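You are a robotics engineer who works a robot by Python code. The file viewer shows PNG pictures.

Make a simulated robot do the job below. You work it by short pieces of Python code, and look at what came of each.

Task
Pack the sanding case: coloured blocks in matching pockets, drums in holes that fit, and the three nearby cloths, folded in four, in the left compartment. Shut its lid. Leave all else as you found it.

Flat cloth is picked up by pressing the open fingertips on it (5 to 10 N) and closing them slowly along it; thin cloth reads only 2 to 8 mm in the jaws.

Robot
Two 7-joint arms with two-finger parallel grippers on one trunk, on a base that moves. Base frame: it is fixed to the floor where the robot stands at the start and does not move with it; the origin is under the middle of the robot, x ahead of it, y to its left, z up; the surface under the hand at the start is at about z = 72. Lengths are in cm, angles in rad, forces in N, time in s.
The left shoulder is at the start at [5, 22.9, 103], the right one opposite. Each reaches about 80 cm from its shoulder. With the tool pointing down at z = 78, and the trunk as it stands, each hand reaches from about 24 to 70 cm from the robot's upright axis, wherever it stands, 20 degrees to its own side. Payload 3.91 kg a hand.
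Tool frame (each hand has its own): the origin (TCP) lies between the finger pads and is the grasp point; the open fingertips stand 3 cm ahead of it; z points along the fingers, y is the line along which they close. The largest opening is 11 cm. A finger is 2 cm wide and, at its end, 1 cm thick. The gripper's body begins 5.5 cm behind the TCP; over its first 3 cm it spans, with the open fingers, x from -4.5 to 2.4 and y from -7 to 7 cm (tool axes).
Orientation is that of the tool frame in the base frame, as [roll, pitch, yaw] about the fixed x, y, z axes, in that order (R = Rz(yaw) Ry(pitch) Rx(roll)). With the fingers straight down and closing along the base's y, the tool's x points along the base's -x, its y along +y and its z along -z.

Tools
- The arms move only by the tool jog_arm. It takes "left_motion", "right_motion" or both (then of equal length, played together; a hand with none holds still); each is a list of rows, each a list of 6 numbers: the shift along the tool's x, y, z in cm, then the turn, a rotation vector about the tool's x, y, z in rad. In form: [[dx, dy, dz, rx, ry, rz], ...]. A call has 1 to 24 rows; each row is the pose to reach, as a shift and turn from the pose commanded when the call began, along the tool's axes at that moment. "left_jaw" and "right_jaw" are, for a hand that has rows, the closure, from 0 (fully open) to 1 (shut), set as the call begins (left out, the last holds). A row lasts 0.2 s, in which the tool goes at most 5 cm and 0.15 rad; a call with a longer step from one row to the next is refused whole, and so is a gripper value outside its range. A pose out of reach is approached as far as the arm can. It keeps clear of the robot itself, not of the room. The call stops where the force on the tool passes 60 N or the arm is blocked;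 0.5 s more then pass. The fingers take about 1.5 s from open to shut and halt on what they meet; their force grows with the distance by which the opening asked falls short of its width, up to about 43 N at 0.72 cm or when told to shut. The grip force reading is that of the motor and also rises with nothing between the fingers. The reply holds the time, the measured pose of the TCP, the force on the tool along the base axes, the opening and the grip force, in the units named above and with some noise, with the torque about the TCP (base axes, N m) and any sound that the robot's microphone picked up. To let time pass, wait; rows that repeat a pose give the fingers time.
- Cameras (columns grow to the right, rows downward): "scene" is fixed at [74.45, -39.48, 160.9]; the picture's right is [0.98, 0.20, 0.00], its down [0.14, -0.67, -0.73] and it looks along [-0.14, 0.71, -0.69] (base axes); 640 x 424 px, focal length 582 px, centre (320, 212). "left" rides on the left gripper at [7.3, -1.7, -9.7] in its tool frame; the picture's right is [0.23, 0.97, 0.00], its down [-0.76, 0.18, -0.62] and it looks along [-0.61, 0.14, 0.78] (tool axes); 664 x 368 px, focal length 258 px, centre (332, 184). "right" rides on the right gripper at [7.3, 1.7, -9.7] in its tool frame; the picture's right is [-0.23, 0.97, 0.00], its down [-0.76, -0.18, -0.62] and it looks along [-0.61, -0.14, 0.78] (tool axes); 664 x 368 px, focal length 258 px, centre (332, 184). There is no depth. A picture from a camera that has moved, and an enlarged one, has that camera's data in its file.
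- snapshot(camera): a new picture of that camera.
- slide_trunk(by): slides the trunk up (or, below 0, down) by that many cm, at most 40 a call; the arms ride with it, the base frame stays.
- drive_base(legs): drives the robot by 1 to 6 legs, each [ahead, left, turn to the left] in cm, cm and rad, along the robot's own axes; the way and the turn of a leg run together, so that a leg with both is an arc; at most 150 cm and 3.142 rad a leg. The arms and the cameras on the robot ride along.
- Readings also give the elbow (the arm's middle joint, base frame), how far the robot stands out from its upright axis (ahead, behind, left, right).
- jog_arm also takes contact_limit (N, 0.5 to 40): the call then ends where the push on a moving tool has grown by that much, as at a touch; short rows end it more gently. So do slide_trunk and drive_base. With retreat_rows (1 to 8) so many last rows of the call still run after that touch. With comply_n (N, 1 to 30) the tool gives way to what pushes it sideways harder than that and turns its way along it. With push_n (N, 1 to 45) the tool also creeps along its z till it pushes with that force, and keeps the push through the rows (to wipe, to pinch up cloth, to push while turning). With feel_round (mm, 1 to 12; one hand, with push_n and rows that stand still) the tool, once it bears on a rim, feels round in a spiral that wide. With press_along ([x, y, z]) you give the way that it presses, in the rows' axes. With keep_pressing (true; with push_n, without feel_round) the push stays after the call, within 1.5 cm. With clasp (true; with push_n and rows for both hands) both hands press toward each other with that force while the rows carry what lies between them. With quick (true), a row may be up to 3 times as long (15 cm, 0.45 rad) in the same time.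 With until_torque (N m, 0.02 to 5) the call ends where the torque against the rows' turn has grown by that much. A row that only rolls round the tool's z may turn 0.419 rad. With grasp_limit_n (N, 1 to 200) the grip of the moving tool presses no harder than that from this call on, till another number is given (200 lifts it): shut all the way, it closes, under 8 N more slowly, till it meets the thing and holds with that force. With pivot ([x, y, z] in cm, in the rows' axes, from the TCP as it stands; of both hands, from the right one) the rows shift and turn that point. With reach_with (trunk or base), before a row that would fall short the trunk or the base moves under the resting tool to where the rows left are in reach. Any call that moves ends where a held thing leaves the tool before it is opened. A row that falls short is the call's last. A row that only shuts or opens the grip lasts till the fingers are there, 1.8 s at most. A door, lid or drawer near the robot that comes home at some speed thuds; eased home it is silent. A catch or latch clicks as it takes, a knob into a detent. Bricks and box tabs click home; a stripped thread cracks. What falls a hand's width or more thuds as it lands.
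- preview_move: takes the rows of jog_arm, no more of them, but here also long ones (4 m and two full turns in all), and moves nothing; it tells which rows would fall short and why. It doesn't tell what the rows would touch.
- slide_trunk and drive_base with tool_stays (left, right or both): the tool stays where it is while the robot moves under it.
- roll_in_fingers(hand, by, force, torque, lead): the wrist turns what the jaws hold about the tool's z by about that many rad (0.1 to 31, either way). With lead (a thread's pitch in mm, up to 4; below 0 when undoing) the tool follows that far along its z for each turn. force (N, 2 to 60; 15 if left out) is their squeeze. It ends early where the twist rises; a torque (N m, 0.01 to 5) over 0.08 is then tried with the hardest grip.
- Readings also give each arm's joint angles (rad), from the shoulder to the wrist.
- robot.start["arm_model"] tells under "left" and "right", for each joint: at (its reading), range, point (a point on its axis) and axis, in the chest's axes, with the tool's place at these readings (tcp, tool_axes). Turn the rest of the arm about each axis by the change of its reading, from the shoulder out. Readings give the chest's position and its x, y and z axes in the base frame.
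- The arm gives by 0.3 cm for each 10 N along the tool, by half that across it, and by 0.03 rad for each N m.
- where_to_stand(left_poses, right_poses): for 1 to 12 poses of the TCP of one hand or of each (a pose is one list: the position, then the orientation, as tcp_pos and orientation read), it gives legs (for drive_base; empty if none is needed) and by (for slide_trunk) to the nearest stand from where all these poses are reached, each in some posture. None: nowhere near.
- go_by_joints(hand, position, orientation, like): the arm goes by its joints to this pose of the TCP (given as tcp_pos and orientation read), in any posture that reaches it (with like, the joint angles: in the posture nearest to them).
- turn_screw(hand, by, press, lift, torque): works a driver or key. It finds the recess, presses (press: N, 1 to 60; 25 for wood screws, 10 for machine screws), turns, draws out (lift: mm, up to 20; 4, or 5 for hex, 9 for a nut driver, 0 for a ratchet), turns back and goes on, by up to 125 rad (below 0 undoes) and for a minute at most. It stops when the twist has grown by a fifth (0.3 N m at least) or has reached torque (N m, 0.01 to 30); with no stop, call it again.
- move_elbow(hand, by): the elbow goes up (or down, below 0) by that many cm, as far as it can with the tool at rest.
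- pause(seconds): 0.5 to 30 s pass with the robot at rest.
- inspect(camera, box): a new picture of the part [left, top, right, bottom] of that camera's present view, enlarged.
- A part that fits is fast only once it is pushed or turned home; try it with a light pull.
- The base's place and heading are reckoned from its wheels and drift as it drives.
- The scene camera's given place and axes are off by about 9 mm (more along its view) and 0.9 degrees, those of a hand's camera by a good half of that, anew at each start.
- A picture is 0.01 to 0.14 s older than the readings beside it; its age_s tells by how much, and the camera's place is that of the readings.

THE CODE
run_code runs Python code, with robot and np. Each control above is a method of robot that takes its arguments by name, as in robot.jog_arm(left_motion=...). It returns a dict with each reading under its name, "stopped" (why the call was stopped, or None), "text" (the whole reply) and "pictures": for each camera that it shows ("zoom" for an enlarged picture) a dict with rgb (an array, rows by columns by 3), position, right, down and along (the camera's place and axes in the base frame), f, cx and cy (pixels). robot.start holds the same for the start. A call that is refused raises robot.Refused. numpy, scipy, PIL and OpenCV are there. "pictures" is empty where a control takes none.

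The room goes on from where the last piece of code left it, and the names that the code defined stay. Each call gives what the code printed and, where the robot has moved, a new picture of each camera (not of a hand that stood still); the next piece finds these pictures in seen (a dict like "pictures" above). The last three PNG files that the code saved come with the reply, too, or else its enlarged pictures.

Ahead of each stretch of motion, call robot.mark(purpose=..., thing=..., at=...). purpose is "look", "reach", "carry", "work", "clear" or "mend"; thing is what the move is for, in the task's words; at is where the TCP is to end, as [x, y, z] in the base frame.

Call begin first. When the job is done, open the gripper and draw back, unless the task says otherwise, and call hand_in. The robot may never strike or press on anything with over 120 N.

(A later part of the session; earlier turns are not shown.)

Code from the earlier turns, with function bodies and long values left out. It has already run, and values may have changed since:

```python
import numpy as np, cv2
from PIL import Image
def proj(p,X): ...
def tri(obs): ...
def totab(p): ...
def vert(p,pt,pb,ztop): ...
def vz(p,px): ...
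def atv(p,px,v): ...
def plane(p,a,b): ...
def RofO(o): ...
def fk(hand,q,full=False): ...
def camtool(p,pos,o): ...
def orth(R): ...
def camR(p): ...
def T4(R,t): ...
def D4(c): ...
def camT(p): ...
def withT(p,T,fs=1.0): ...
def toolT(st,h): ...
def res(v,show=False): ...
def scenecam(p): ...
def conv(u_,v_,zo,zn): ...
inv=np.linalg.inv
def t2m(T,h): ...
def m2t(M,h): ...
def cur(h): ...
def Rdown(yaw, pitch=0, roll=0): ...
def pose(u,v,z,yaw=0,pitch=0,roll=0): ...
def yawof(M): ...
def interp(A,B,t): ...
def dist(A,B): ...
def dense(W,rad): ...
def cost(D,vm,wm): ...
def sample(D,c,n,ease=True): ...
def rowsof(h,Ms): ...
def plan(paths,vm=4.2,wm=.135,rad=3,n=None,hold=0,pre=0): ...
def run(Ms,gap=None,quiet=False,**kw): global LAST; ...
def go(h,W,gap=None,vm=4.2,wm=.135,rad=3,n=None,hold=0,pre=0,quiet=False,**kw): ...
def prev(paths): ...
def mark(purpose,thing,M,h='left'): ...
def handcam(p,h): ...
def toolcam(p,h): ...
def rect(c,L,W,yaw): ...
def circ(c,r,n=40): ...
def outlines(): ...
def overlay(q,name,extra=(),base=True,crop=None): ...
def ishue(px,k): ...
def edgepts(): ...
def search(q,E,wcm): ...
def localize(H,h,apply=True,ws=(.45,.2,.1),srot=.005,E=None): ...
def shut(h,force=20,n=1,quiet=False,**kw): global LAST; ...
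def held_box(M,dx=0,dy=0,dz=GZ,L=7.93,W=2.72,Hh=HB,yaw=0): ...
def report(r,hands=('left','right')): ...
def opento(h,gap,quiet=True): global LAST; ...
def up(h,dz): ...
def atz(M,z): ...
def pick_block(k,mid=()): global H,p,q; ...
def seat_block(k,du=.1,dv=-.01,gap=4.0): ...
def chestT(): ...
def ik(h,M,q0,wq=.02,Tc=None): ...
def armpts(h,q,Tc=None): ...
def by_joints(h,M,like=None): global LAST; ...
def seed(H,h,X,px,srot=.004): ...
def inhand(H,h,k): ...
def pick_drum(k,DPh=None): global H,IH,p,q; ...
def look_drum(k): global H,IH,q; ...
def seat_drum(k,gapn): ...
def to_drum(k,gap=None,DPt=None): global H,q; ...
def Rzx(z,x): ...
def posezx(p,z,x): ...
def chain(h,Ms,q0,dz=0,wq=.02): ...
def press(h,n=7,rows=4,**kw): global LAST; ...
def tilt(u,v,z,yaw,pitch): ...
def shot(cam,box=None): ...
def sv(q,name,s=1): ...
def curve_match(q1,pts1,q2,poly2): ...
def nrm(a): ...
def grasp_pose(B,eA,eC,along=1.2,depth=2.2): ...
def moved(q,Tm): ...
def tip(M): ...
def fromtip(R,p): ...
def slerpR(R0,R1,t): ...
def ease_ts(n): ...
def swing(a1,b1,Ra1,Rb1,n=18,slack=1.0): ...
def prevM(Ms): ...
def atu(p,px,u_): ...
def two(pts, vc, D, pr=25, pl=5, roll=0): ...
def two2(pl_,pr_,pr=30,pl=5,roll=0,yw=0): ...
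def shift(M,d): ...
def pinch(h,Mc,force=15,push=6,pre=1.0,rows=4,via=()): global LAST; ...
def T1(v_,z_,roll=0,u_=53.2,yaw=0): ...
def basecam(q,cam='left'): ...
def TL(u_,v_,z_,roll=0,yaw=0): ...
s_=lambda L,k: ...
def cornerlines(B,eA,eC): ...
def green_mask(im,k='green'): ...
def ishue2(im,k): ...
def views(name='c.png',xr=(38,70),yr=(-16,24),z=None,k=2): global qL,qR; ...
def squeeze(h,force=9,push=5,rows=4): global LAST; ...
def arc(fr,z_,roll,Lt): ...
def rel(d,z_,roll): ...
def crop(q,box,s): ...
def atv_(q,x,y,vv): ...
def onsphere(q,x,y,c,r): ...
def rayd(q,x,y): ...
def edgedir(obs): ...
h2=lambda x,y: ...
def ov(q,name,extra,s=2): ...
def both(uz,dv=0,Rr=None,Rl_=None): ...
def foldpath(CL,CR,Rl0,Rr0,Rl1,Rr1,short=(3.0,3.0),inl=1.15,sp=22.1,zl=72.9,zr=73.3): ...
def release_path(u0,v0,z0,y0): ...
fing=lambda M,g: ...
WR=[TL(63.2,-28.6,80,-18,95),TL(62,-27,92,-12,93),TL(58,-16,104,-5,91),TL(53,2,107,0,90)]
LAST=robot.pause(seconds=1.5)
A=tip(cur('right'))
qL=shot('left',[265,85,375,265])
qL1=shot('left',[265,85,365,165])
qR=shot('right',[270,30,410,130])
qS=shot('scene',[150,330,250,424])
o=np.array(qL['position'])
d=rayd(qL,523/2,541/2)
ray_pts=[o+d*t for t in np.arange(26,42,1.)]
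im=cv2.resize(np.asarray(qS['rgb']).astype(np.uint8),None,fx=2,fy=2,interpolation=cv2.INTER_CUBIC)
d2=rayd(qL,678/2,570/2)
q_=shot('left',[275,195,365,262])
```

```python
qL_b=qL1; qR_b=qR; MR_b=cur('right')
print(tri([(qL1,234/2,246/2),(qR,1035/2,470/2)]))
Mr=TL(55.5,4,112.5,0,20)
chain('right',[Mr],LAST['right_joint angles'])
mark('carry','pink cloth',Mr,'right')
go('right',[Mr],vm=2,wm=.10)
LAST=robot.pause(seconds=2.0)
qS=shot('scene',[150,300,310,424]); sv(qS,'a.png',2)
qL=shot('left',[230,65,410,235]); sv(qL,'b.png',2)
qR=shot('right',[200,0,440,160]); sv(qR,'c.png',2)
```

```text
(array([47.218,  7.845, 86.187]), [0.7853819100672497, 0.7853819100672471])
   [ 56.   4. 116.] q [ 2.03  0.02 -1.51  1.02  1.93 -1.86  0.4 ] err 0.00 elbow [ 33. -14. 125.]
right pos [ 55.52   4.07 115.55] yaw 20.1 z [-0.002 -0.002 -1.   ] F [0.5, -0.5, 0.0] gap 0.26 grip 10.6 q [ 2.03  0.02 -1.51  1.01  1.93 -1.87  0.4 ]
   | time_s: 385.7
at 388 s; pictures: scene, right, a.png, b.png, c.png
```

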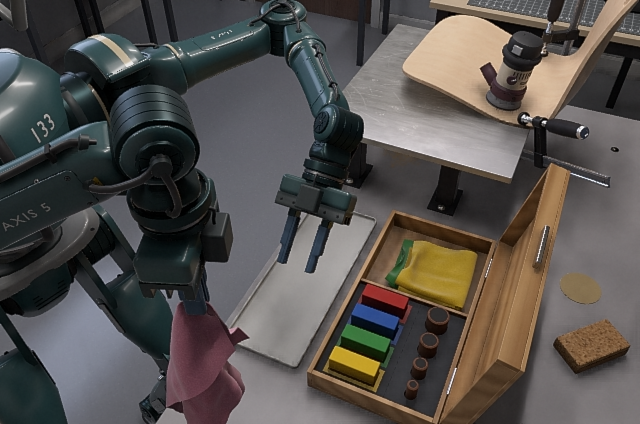

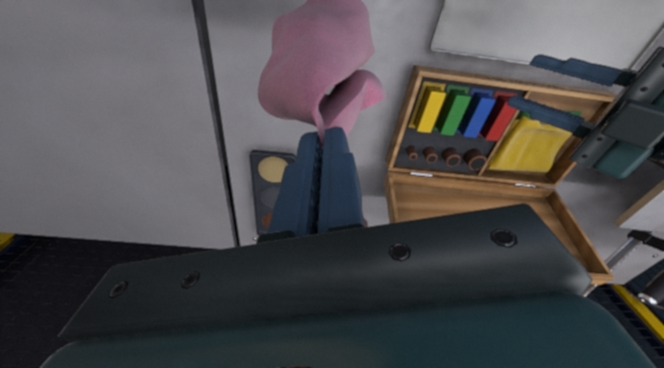

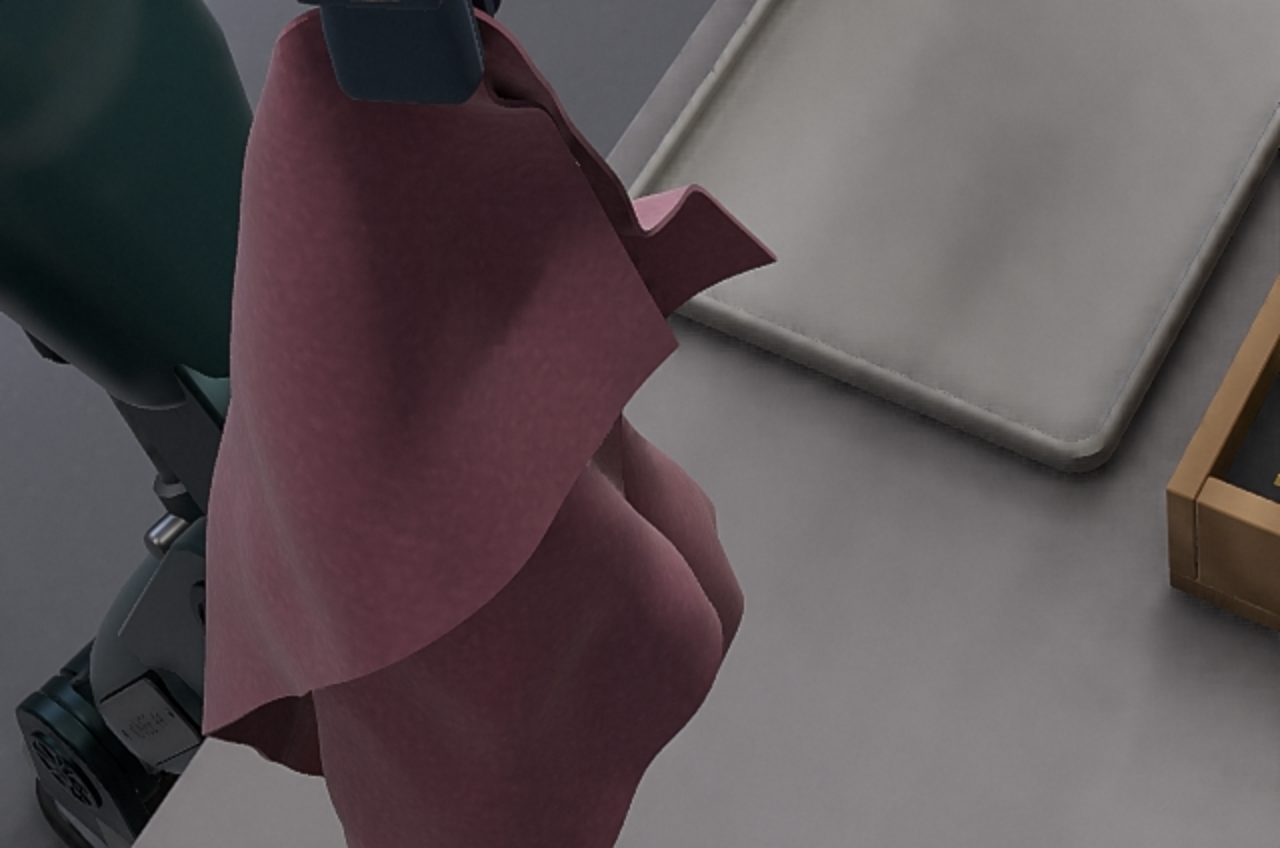

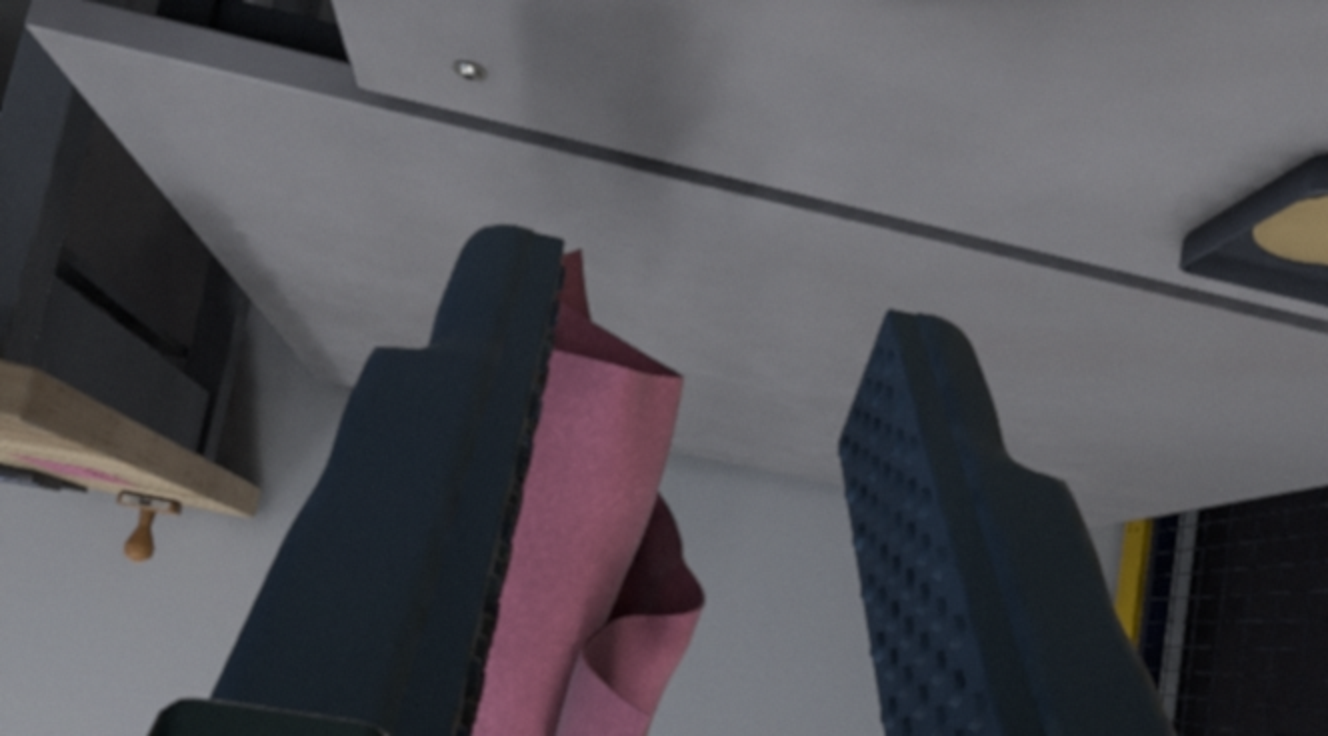

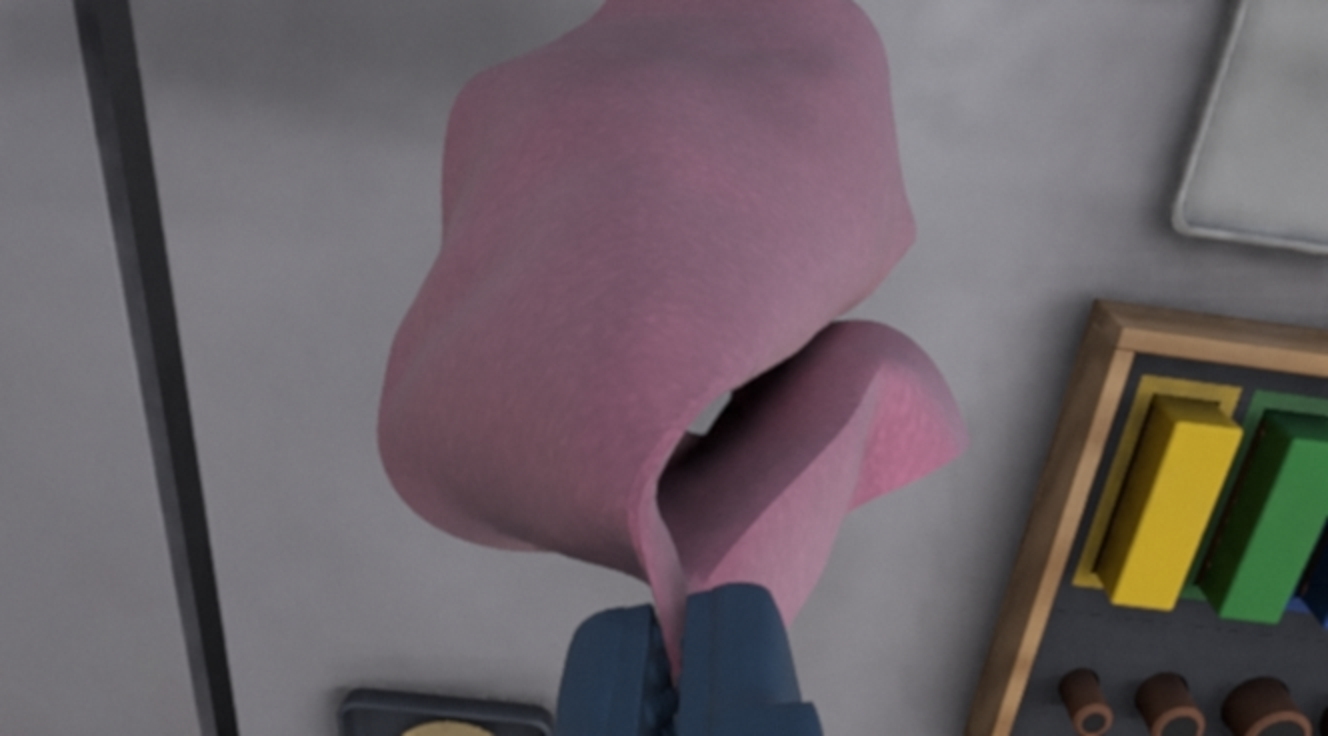

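```python
A=tip(cur('right'));print(A)
Tm=cur('right')@inv(MR_b); qLm=moved(qL_b,Tm); qRm=moved(qR_b,Tm)
print("T'",tri([(qS,776/2,260/2),(qR,965/2,445/2)]),tri([(qS,776/2,260/2),(qRm,1035/2,470/2)]))
print("bend",tri([(qS,695/2,187/2),(qR,880/2,368/2)]),tri([(qS,695/2,187/2),(qR,965/2,445/2)]))
qLb2=moved(shot('left',[265,85,375,265]),Tm)
print('T',tri([(qS,678/2,345/2),(qLb2,523/2,541/2)]))
print('C',tri([(qL,581/2,250/2),(qLb2,657/2,60/2)]))
qL3=shot('left',[270,130,400,265]); sv(qL3,'b.png',2)
qS3=shot('scene',[210,310,262,352]); sv(qS3,'a.png',2)
qR3=shot('right',[310,50,400,130]); sv(qR3,'c.png',2)
```

```text
[ 55.505   4.04  112.541]
T' (array([56.516,  9.605, 99.79 ]), [0.1450846348078082, 0.14508463480780417]) (array([56.283, 10.096, 99.153]), [0.28037822686238656, 0.2803782268623913])
bend (array([ 55.069,   8.015, 102.151]), [0.8932997180177906, 0.8932997180177885]) (array([ 55.593,   8.882, 102.544]), [0.18817999800805535, 0.18817999800805343])
T (array([ 57.436,   5.205, 103.968]), [0.15127455865857237, 0.15127455865856945])
C (array([52.052,  1.725, 84.331]), [0.10326689998119151, 0.1032668999812029])
at 388 s; pictures: b.png, a.png, c.png
```

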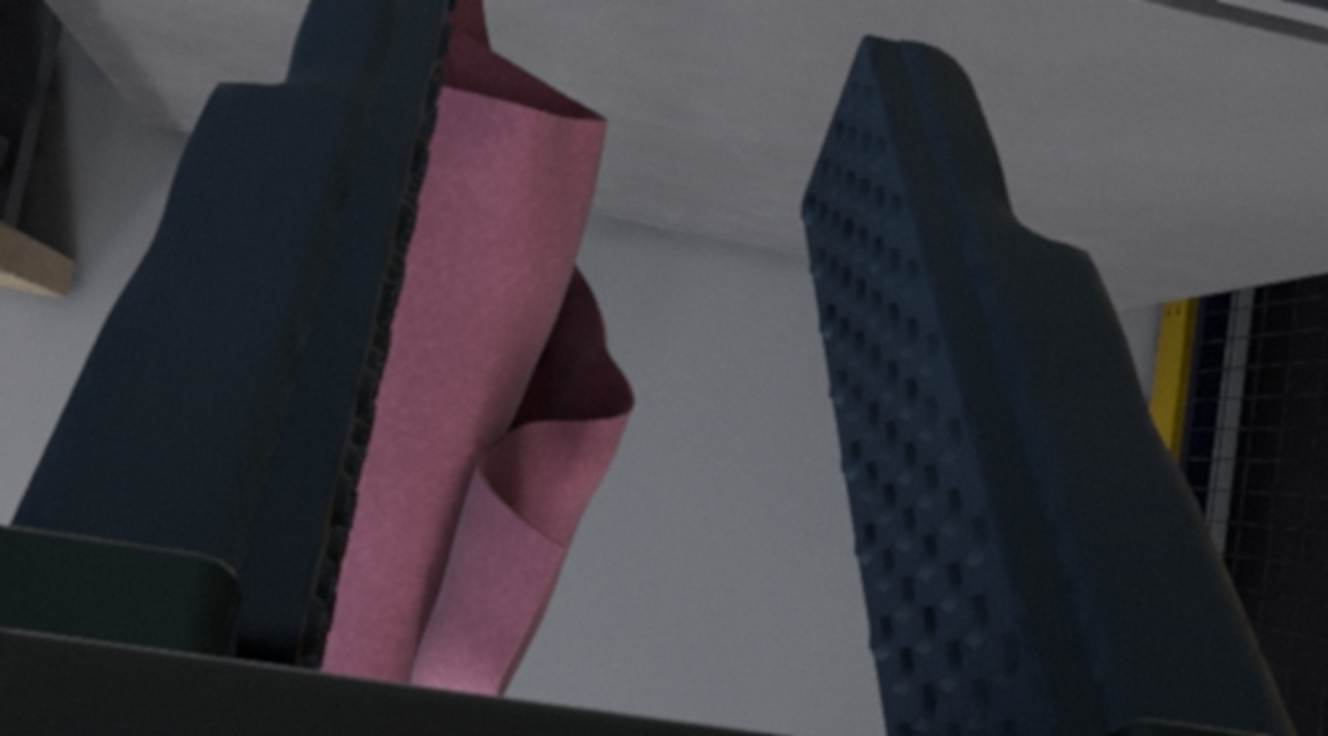

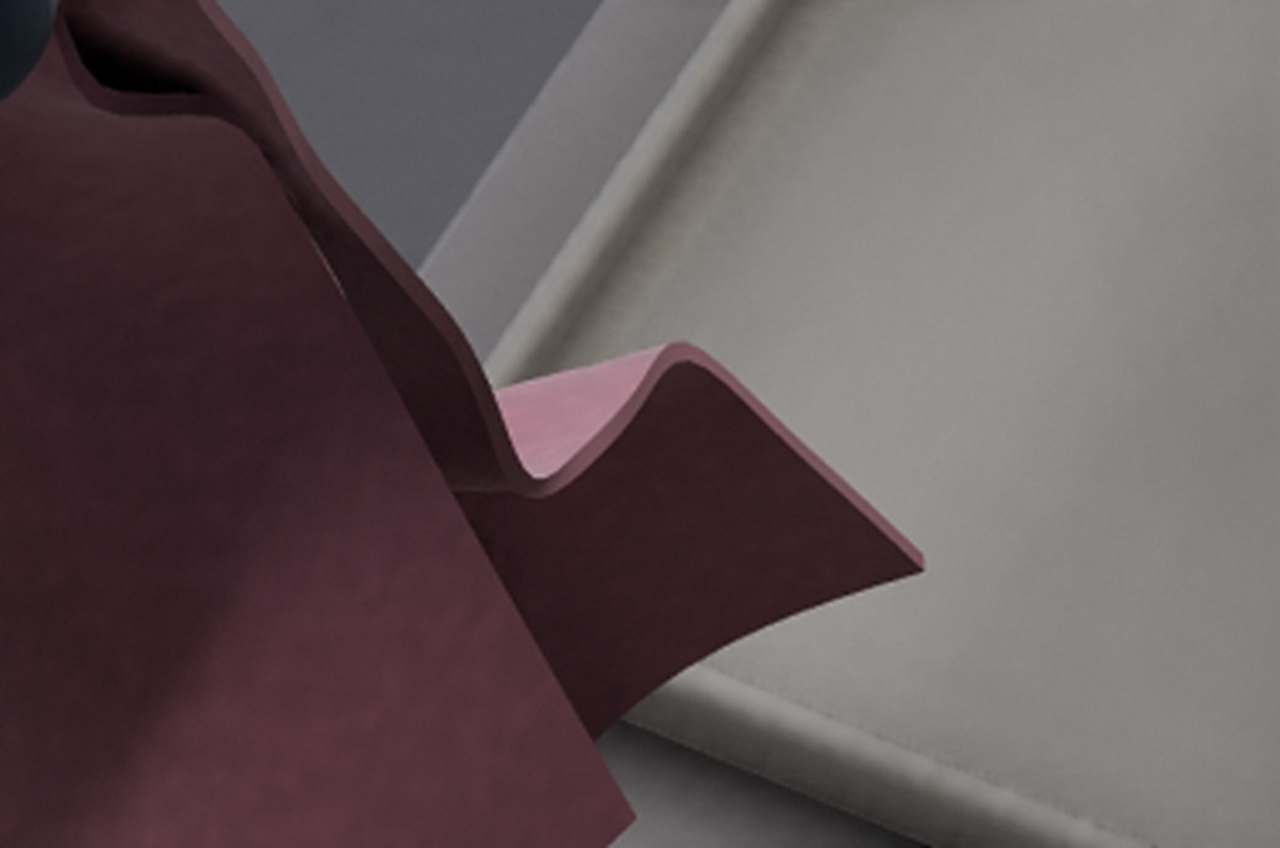

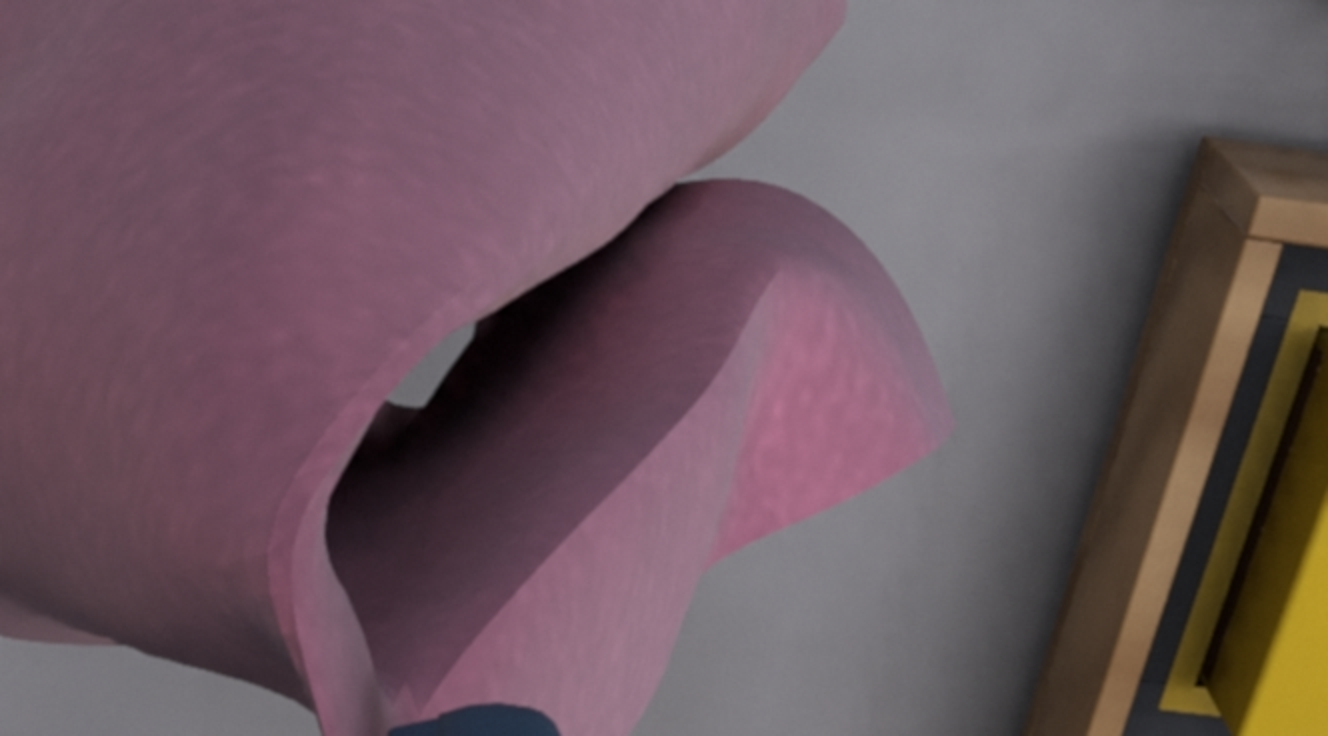

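```python
B,e_=tri([(qS3,923/2,566/2),(qL3,565/2,547/2)]);print(B,e_)
print('upper',edgedir([(qL3,h2(565,547),h2(510,680)),(qS3,h2(923,562),h2(700,350))]))
print('lower',edgedir([(qL3,h2(565,547),h2(505,503)),(qS3,h2(923,570),h2(780,617))]))
curve_match(qL3,s_([(530,525),(505,503),(485,478)],2),qS3,s_([(923,570),(800,610),(720,650),(650,695),(595,740)],2))
print('D?',onsphere(qL3,440/2,88/2,A,24))
```

```text
[56.216  9.804 99.154] [0.022700901236419786, 0.022700901236430752]
upper (array([-0.17, -0.3 ,  0.94]), array([1.23, 0.7 ]))
lower (array([-0.8 , -0.45, -0.4 ]), array([1.33, 0.49]))
(265.0, 262.5) [383. 313.] [55.5  9.2 98.9] 0.0
(252.5, 251.5) [325. 348.] [54.9  8.6 98.5] 0.0
(242.5, 239.0) [298. 370.] [54.5  8.5 98. ] 0.08
D? [array([52. , 14.8, 91.4]), array([51.8,  4.6, 88.8])]
at 388 s; pictures: none, as the robot has not moved
```

```python
Mr=TL(56,4,112.5,0,68)
Tm=Mr@inv(cur('right'))
Bn=(Tm@np.r_[B,1])[:3]; eA=Tm[:3,:3]@nrm(np.array([-.17,-.3,.94])); eC=Tm[:3,:3]@nrm(np.array([-.74,-.55,-.38]))
Mg=grasp_pose(Bn,eA,eC,along=1.1,depth=2.0); print(Bn,eA,eC); print(np.round(Mg,2))
Mpre=T4(Mg[:3,:3],Mg[:3,3]-Mg[:3,2]*7)
chain('left',[Mpre,Mg],LAST['left_joint angles']); chain('right',[Mr],LAST['right_joint angles'])
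Ms=plan({'right':[Mr],'left':[Mpre]},vm=2,wm=.085)
prevM(Ms)
mark('reach','pink cloth',Mg,'left')
run(Ms,gap={'left':2.4})
LAST=robot.pause(seconds=2.0)
qL=shot('left',[230,40,430,220]); ov(qL,'b.png',cornerlines(Bn,eA,eC))
qS=shot('scene',[160,290,280,380]); ov(qS,'a.png',cornerlines(Bn,eA,eC))
qR=shot('right',[290,30,430,140]); ov(qR,'c.png',cornerlines(Bn,eA,eC))
```

```text
[52.221  8.436 99.122] [ 0.107 -0.33   0.938] [-0.089 -0.919 -0.384]
[[ -0.1    0.99  -0.09  52.42]
 [  0.39  -0.04  -0.92   8.92]
 [ -0.91  -0.13  -0.38 100.51]
 [  0.     0.     0.     1.  ]]
   [ 53.  15. 103.] q [ 1.67  1.18 -1.7   2.03  2.52 -0.61 -0.91] err 0.00 elbow [ 41.  59. 112.]
   [ 52.   9. 101.] q [ 1.65  0.98 -1.78  2.    2.45 -0.43 -0.84] err 0.00 elbow [ 45.  54. 112.]
   [ 56.   4. 116.] q [ 2.    0.   -1.45  0.98  1.87 -1.9  -0.45] err 0.00 elbow [ 33. -14. 124.]
every row is in reach
right pos [ 56.     3.93 115.4 ] yaw 67.9 z [-0.005  0.001 -1.   ] F [0.0, -0.3, 0.0] gap 0.26 grip 10.1 q [ 2.02  0.   -1.5   0.98  1.92 -1.87 -0.46]
left pos [ 53.03  15.31 103.19] yaw -92.6 z [-0.093 -0.917 -0.387] F [-1.3, -0.1, -0.7] gap 2.37 grip 0.1 q [ 1.7   1.18 -1.75  2.03  2.54 -0.61 -0.93]
   | time_s: 390.5
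at 393 s; pictures: scene, right, left, b.png, a.png, c.png
```

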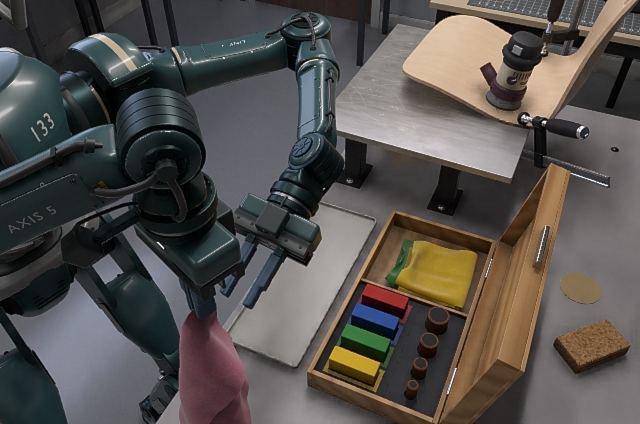

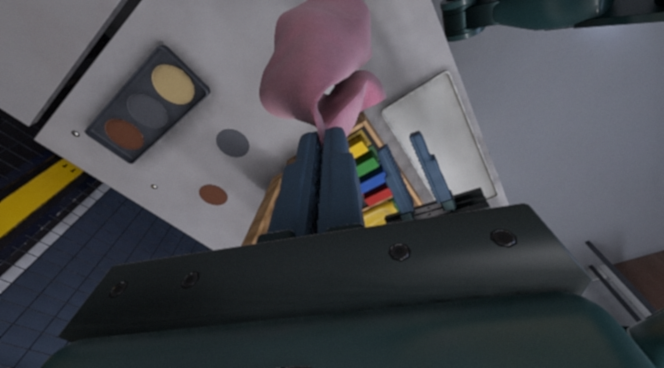

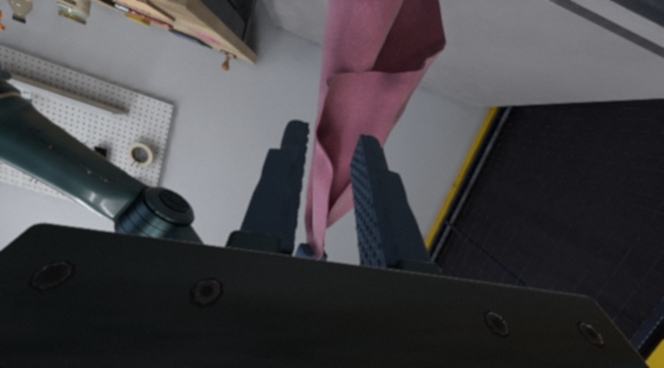

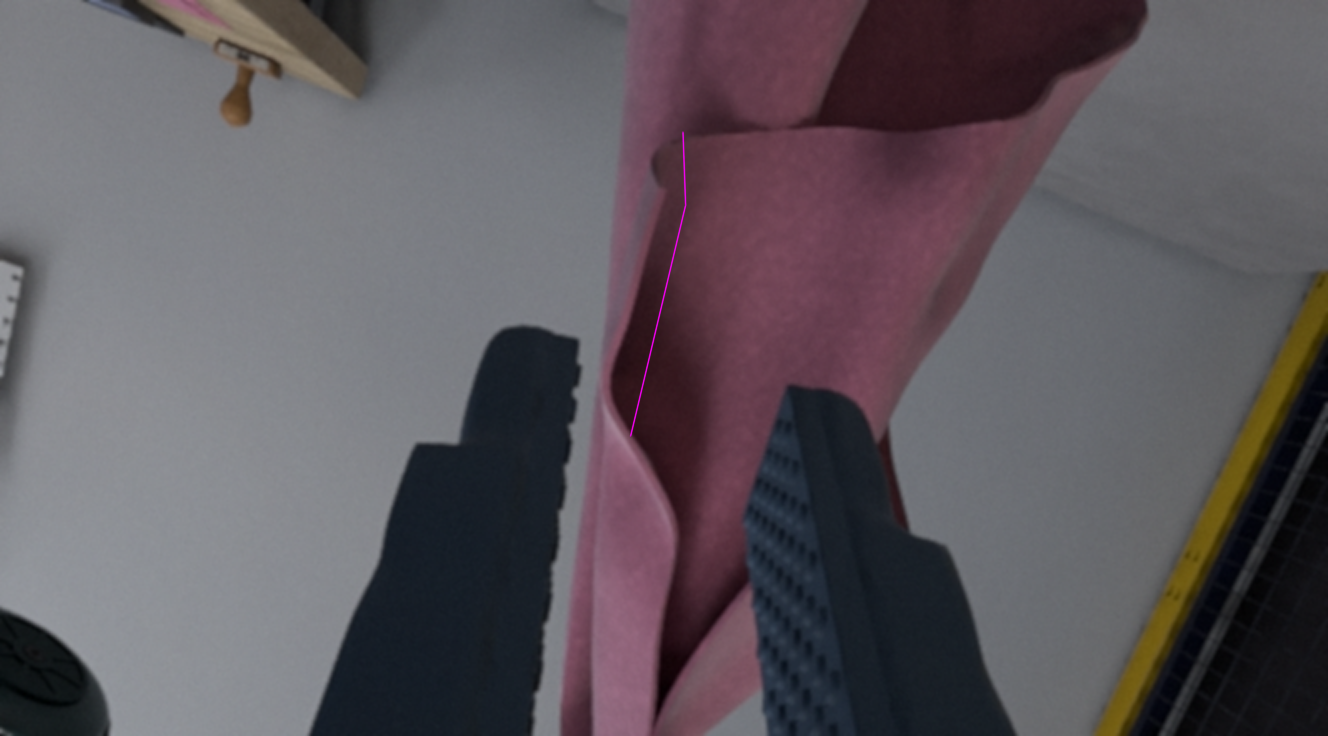

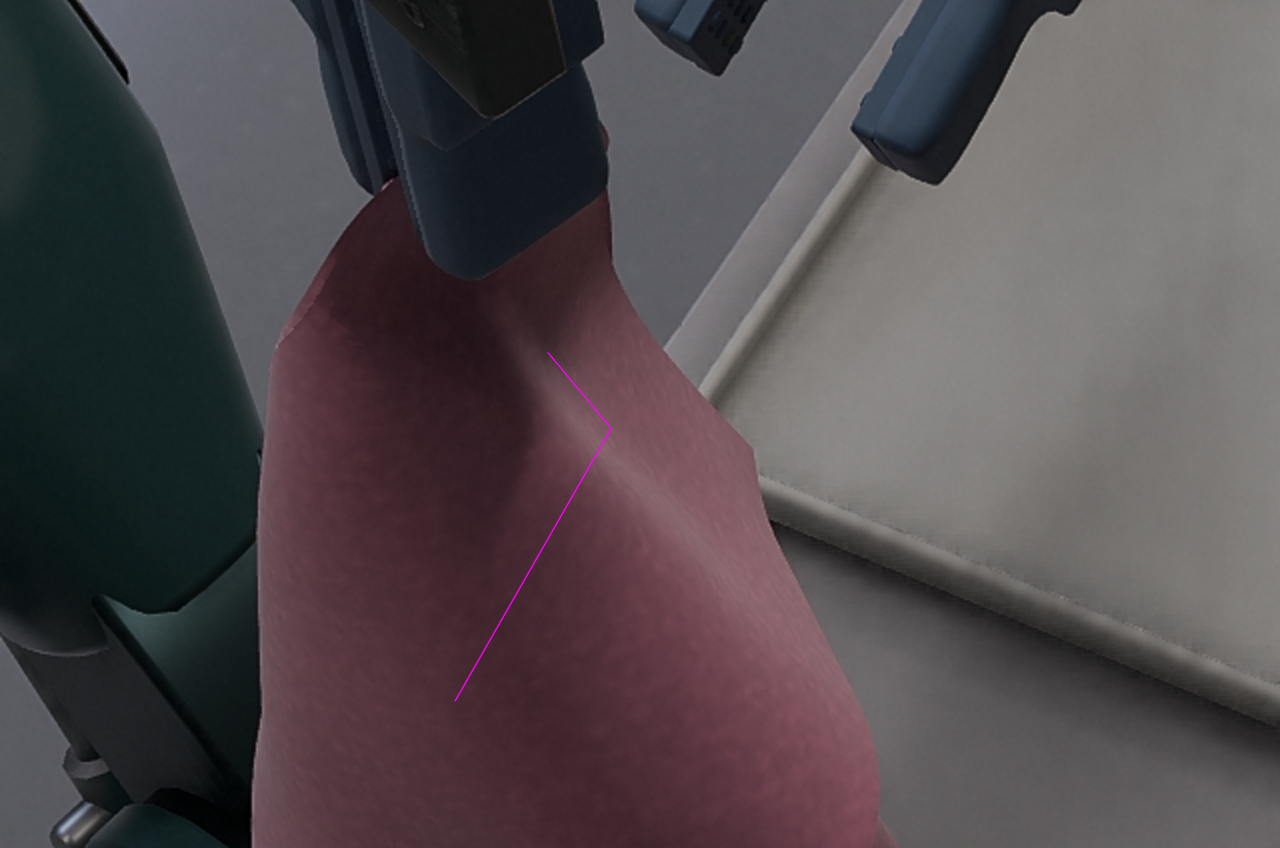

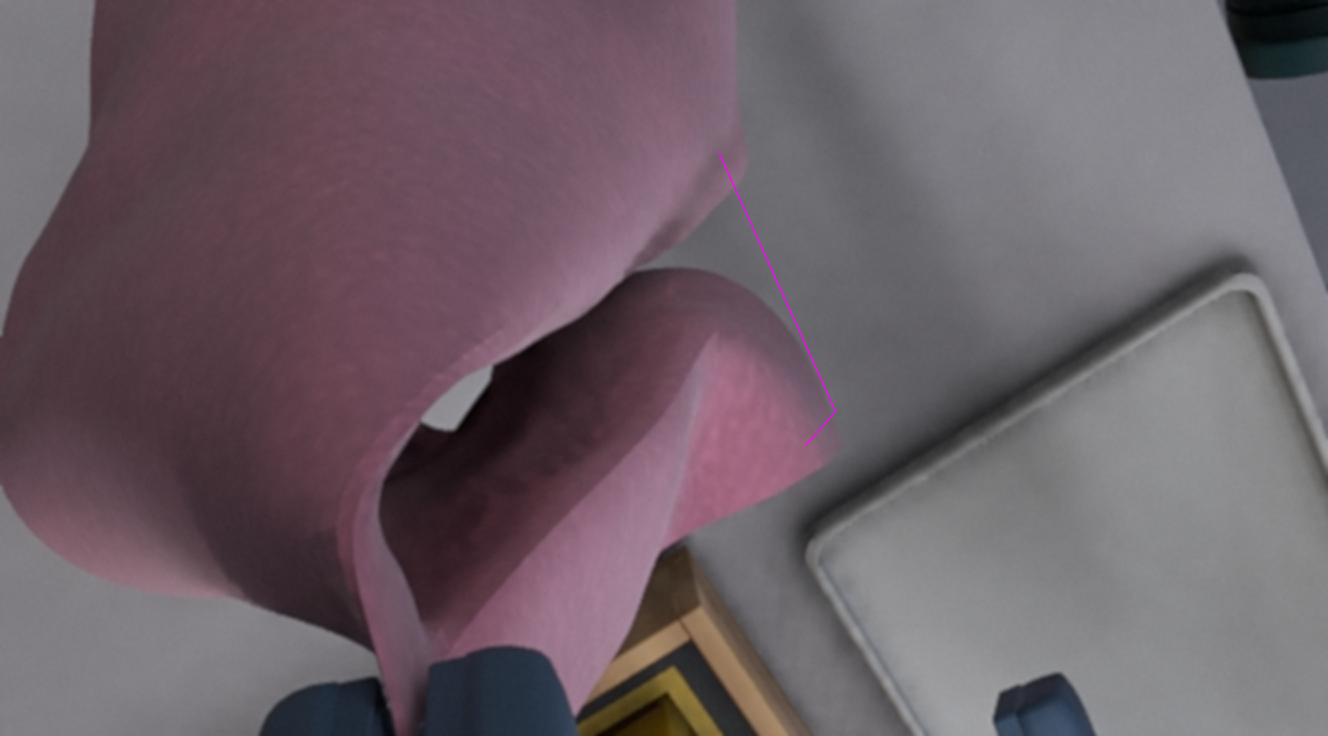

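```python
o=np.array(qL['position']);d=rayd(qL,665/2,190/2);Bq=o+d*((Bn-o)@d);print(Bq)
Mg=grasp_pose(Bq,eA,eC,along=1.1,depth=2.0)
go('left',[Mg],vm=1.8,wm=.1)
qL=shot('left',[230,40,430,220]); ov(qL,'a.png',cornerlines(Bq,eA,eC))
qR=shot('right',[290,30,430,140]); sv(qR,'c.png',2)
```

```text
[51.861  8.442 99.029]
left pos [ 52.07   8.92 100.43] yaw -92.3 z [-0.085 -0.921 -0.38 ] F [-1.8, -0.5, -0.7] gap 2.37 grip 0.1 q [ 1.65  0.99 -1.78  2.02  2.44 -0.41 -0.84]
   | time_s: 394.8
at 395 s; pictures: scene, left, a.png, c.png
```

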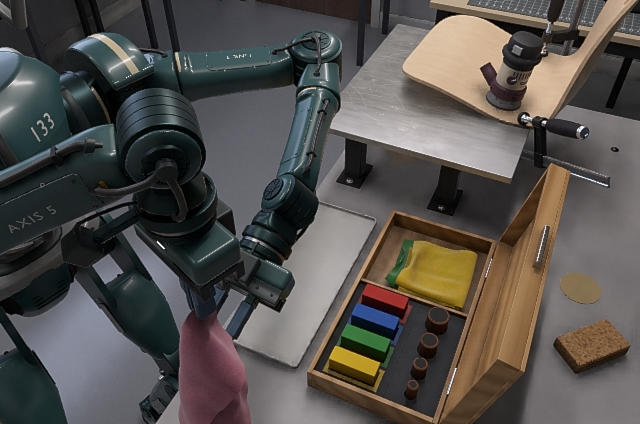

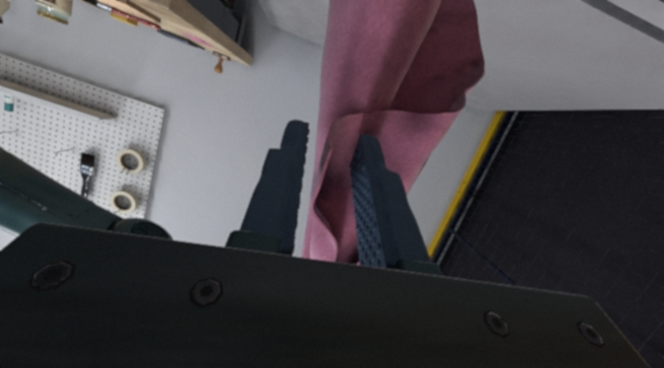

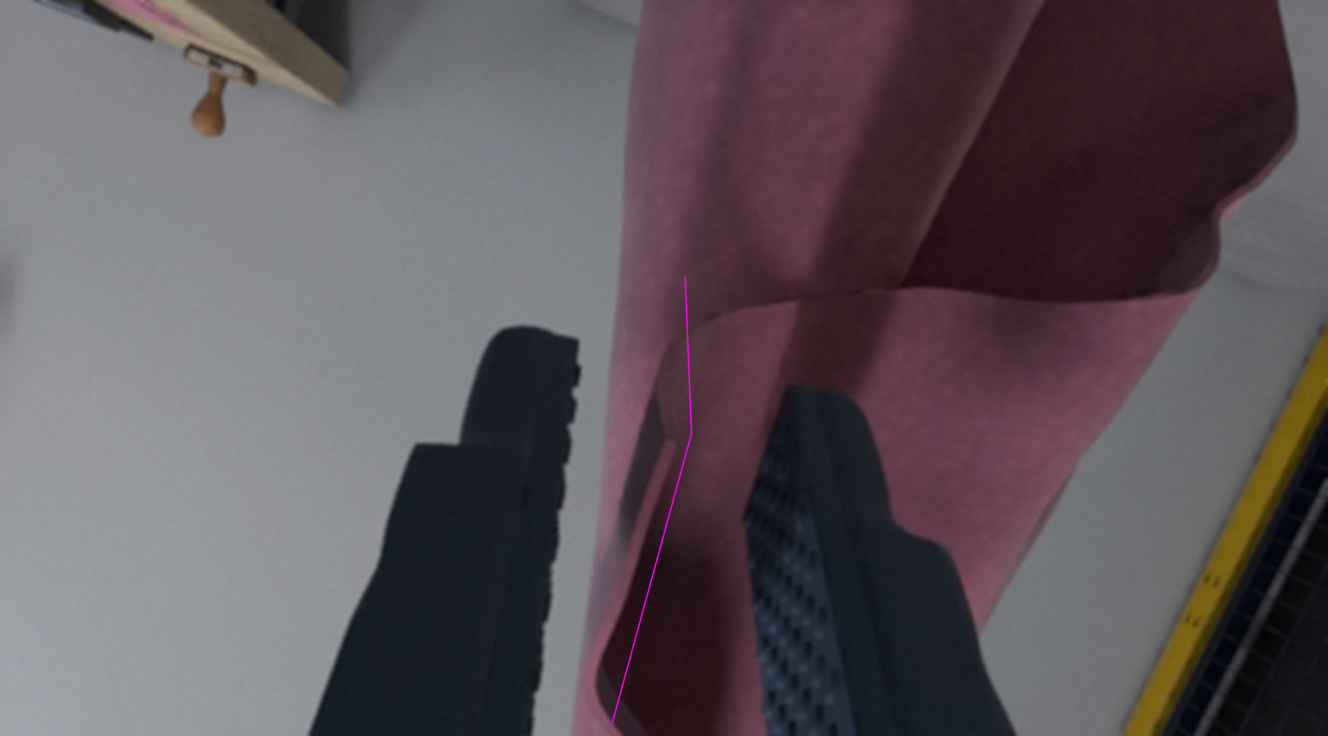

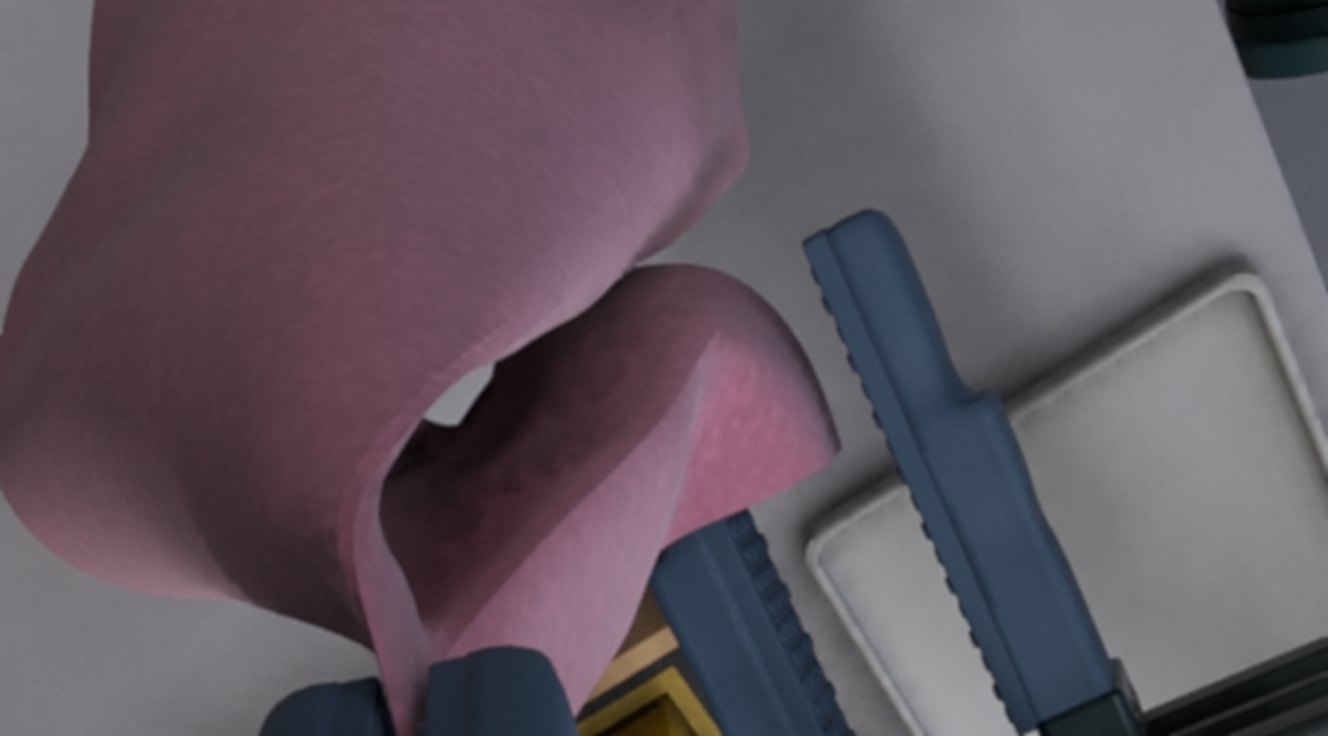

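```python
shut('left',16)
Rl2=Rdown(-90,20)
Ms=swing([55,0,112],[53.5,12.5,111.5],Rdown(80,10),Rl2,n=11,slack=1.0)
WR=[pose(54.5,-7,113,85,18),pose(54,-14,97,90,45)]
chain('left',Ms['left'][3::3]+Ms['left'][-1:],LAST['left_joint angles']);chain('right',Ms['right'][-1:]+WR,LAST['right_joint angles'])
prevM(Ms)
if LAST['left_finger_gap']>.08:
    mark('carry','pink cloth',Ms['left'][-1],'left')
    run(Ms)
    qS=shot('scene',[130,220,350,424]); sv(qS,'a.png',2)
```

```text
left pos [ 52.07   8.91 100.43] yaw -92.3 z [-0.085 -0.921 -0.38 ] F [-1.5, -0.4, -0.2] gap 0.21 grip 15.2 q [ 1.65  0.99 -1.78  2.02  2.44 -0.41 -0.84]
   | time_s: 396.3
   [ 52.  11. 105.] q [ 2.01  0.95 -1.91  2.    2.26 -0.7  -0.47] err 0.00 elbow [ 44.  54. 119.]
   [ 53.  13. 110.] q [ 2.21  0.84 -1.92  1.89  2.26 -1.01 -0.35] err 0.00 elbow [ 44.  52. 124.]
   [ 53.  14. 114.] q [ 2.33  0.68 -1.93  1.72  2.29 -1.29 -0.32] err 0.00 elbow [ 43.  48. 128.]
   [ 53.  14. 114.] q [ 2.34  0.66 -1.93  1.7   2.29 -1.33 -0.33] err 0.00 elbow [ 43.  47. 129.]
   [ 55.  -1. 115.] q [ 1.94  0.23 -1.42  1.18  1.94 -1.78 -0.65] err 0.00 elbow [ 31. -21. 123.]
   [ 54.  -7. 113.] q [ 1.85  0.43 -1.37  1.25  1.97 -1.75 -0.85] err 0.00 elbow [ 29. -26. 120.]
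   [ 54. -14.  97.] q [ 1.38  0.69 -1.27  1.25  2.14 -1.5  -1.33] err 0.00 elbow [ 24. -32. 107.]
every row is in reach
right pos [ 54.98  -0.46 115.09] yaw 80.1 z [ 0.032  0.17  -0.985] F [0.1, 0.5, 0.3] gap 0.26 grip 10.4 q [ 1.95  0.23 -1.43  1.18  1.95 -1.78 -0.66]
left pos [ 53.45  13.53 114.33] yaw -89.8 z [ 0.003 -0.343 -0.939] F [-1.3, -1.1, -1.4] gap 0.21 grip 14.9 q [ 2.35  0.65 -1.94  1.7   2.3  -1.32 -0.33]
   | time_s: 399.5
at 400 s; pictures: scene, right, left, a.png
```

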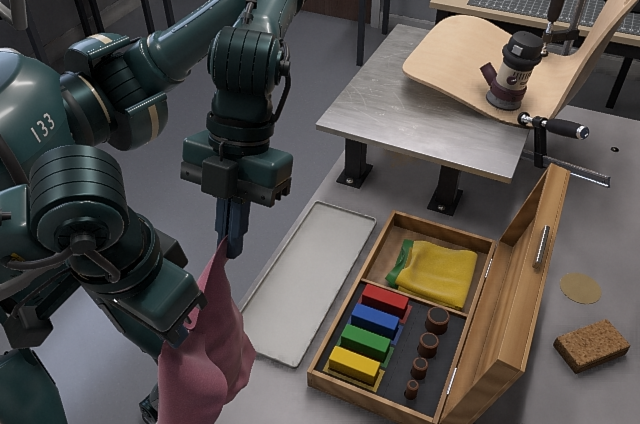

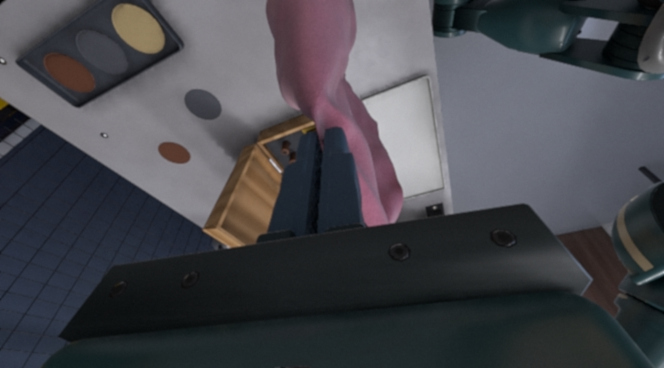

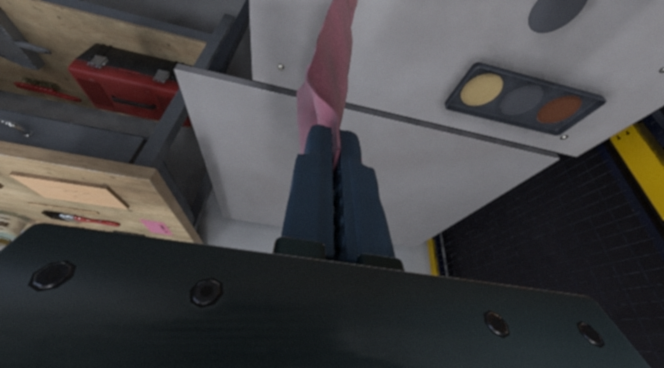

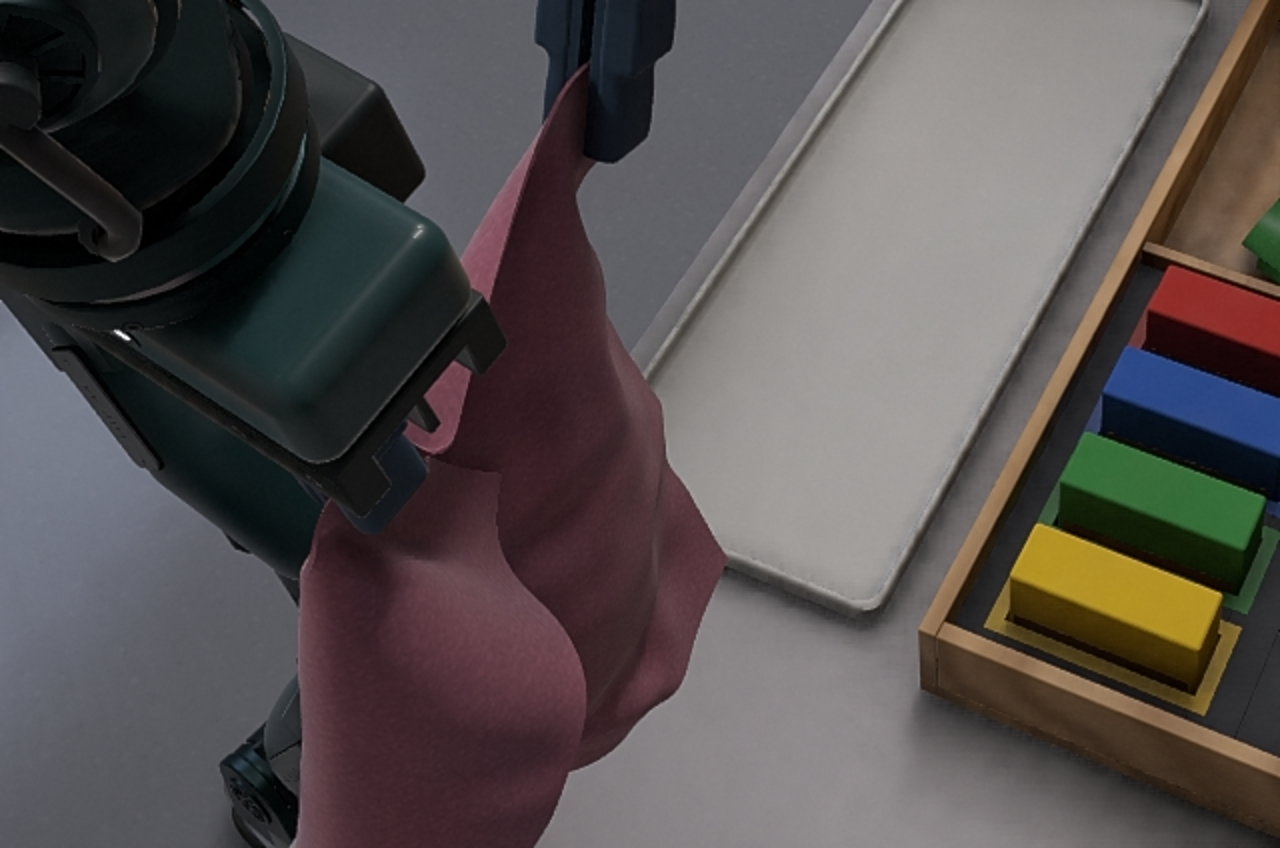

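```python
mark('clear','pink cloth',WR[-1],'right')
go('right',WR,gap=3.4,vm=3.2,wm=.11,pre=3,rad=5)
LAST=robot.pause(seconds=3.0)
qS=shot('scene',[150,220,370,424]); sv(qS,'a.png',2)
qR=shot('right',[215,40,425,250]); sv(qR,'b.png',2)
qL=shot('left',[220,0,460,170]); sv(qL,'c.png',2)
```

```text
right pos [ 53.94 -14.02  96.87] yaw 90.0 z [ 0.     0.708 -0.707] F [-0.2, -0.2, 0.1] gap 3.38 grip 0.0 q [ 1.39  0.7  -1.3   1.25  2.15 -1.49 -1.34]
   | time_s: 403.1
at 407 s; pictures: scene, right, a.png, b.png, c.png
```

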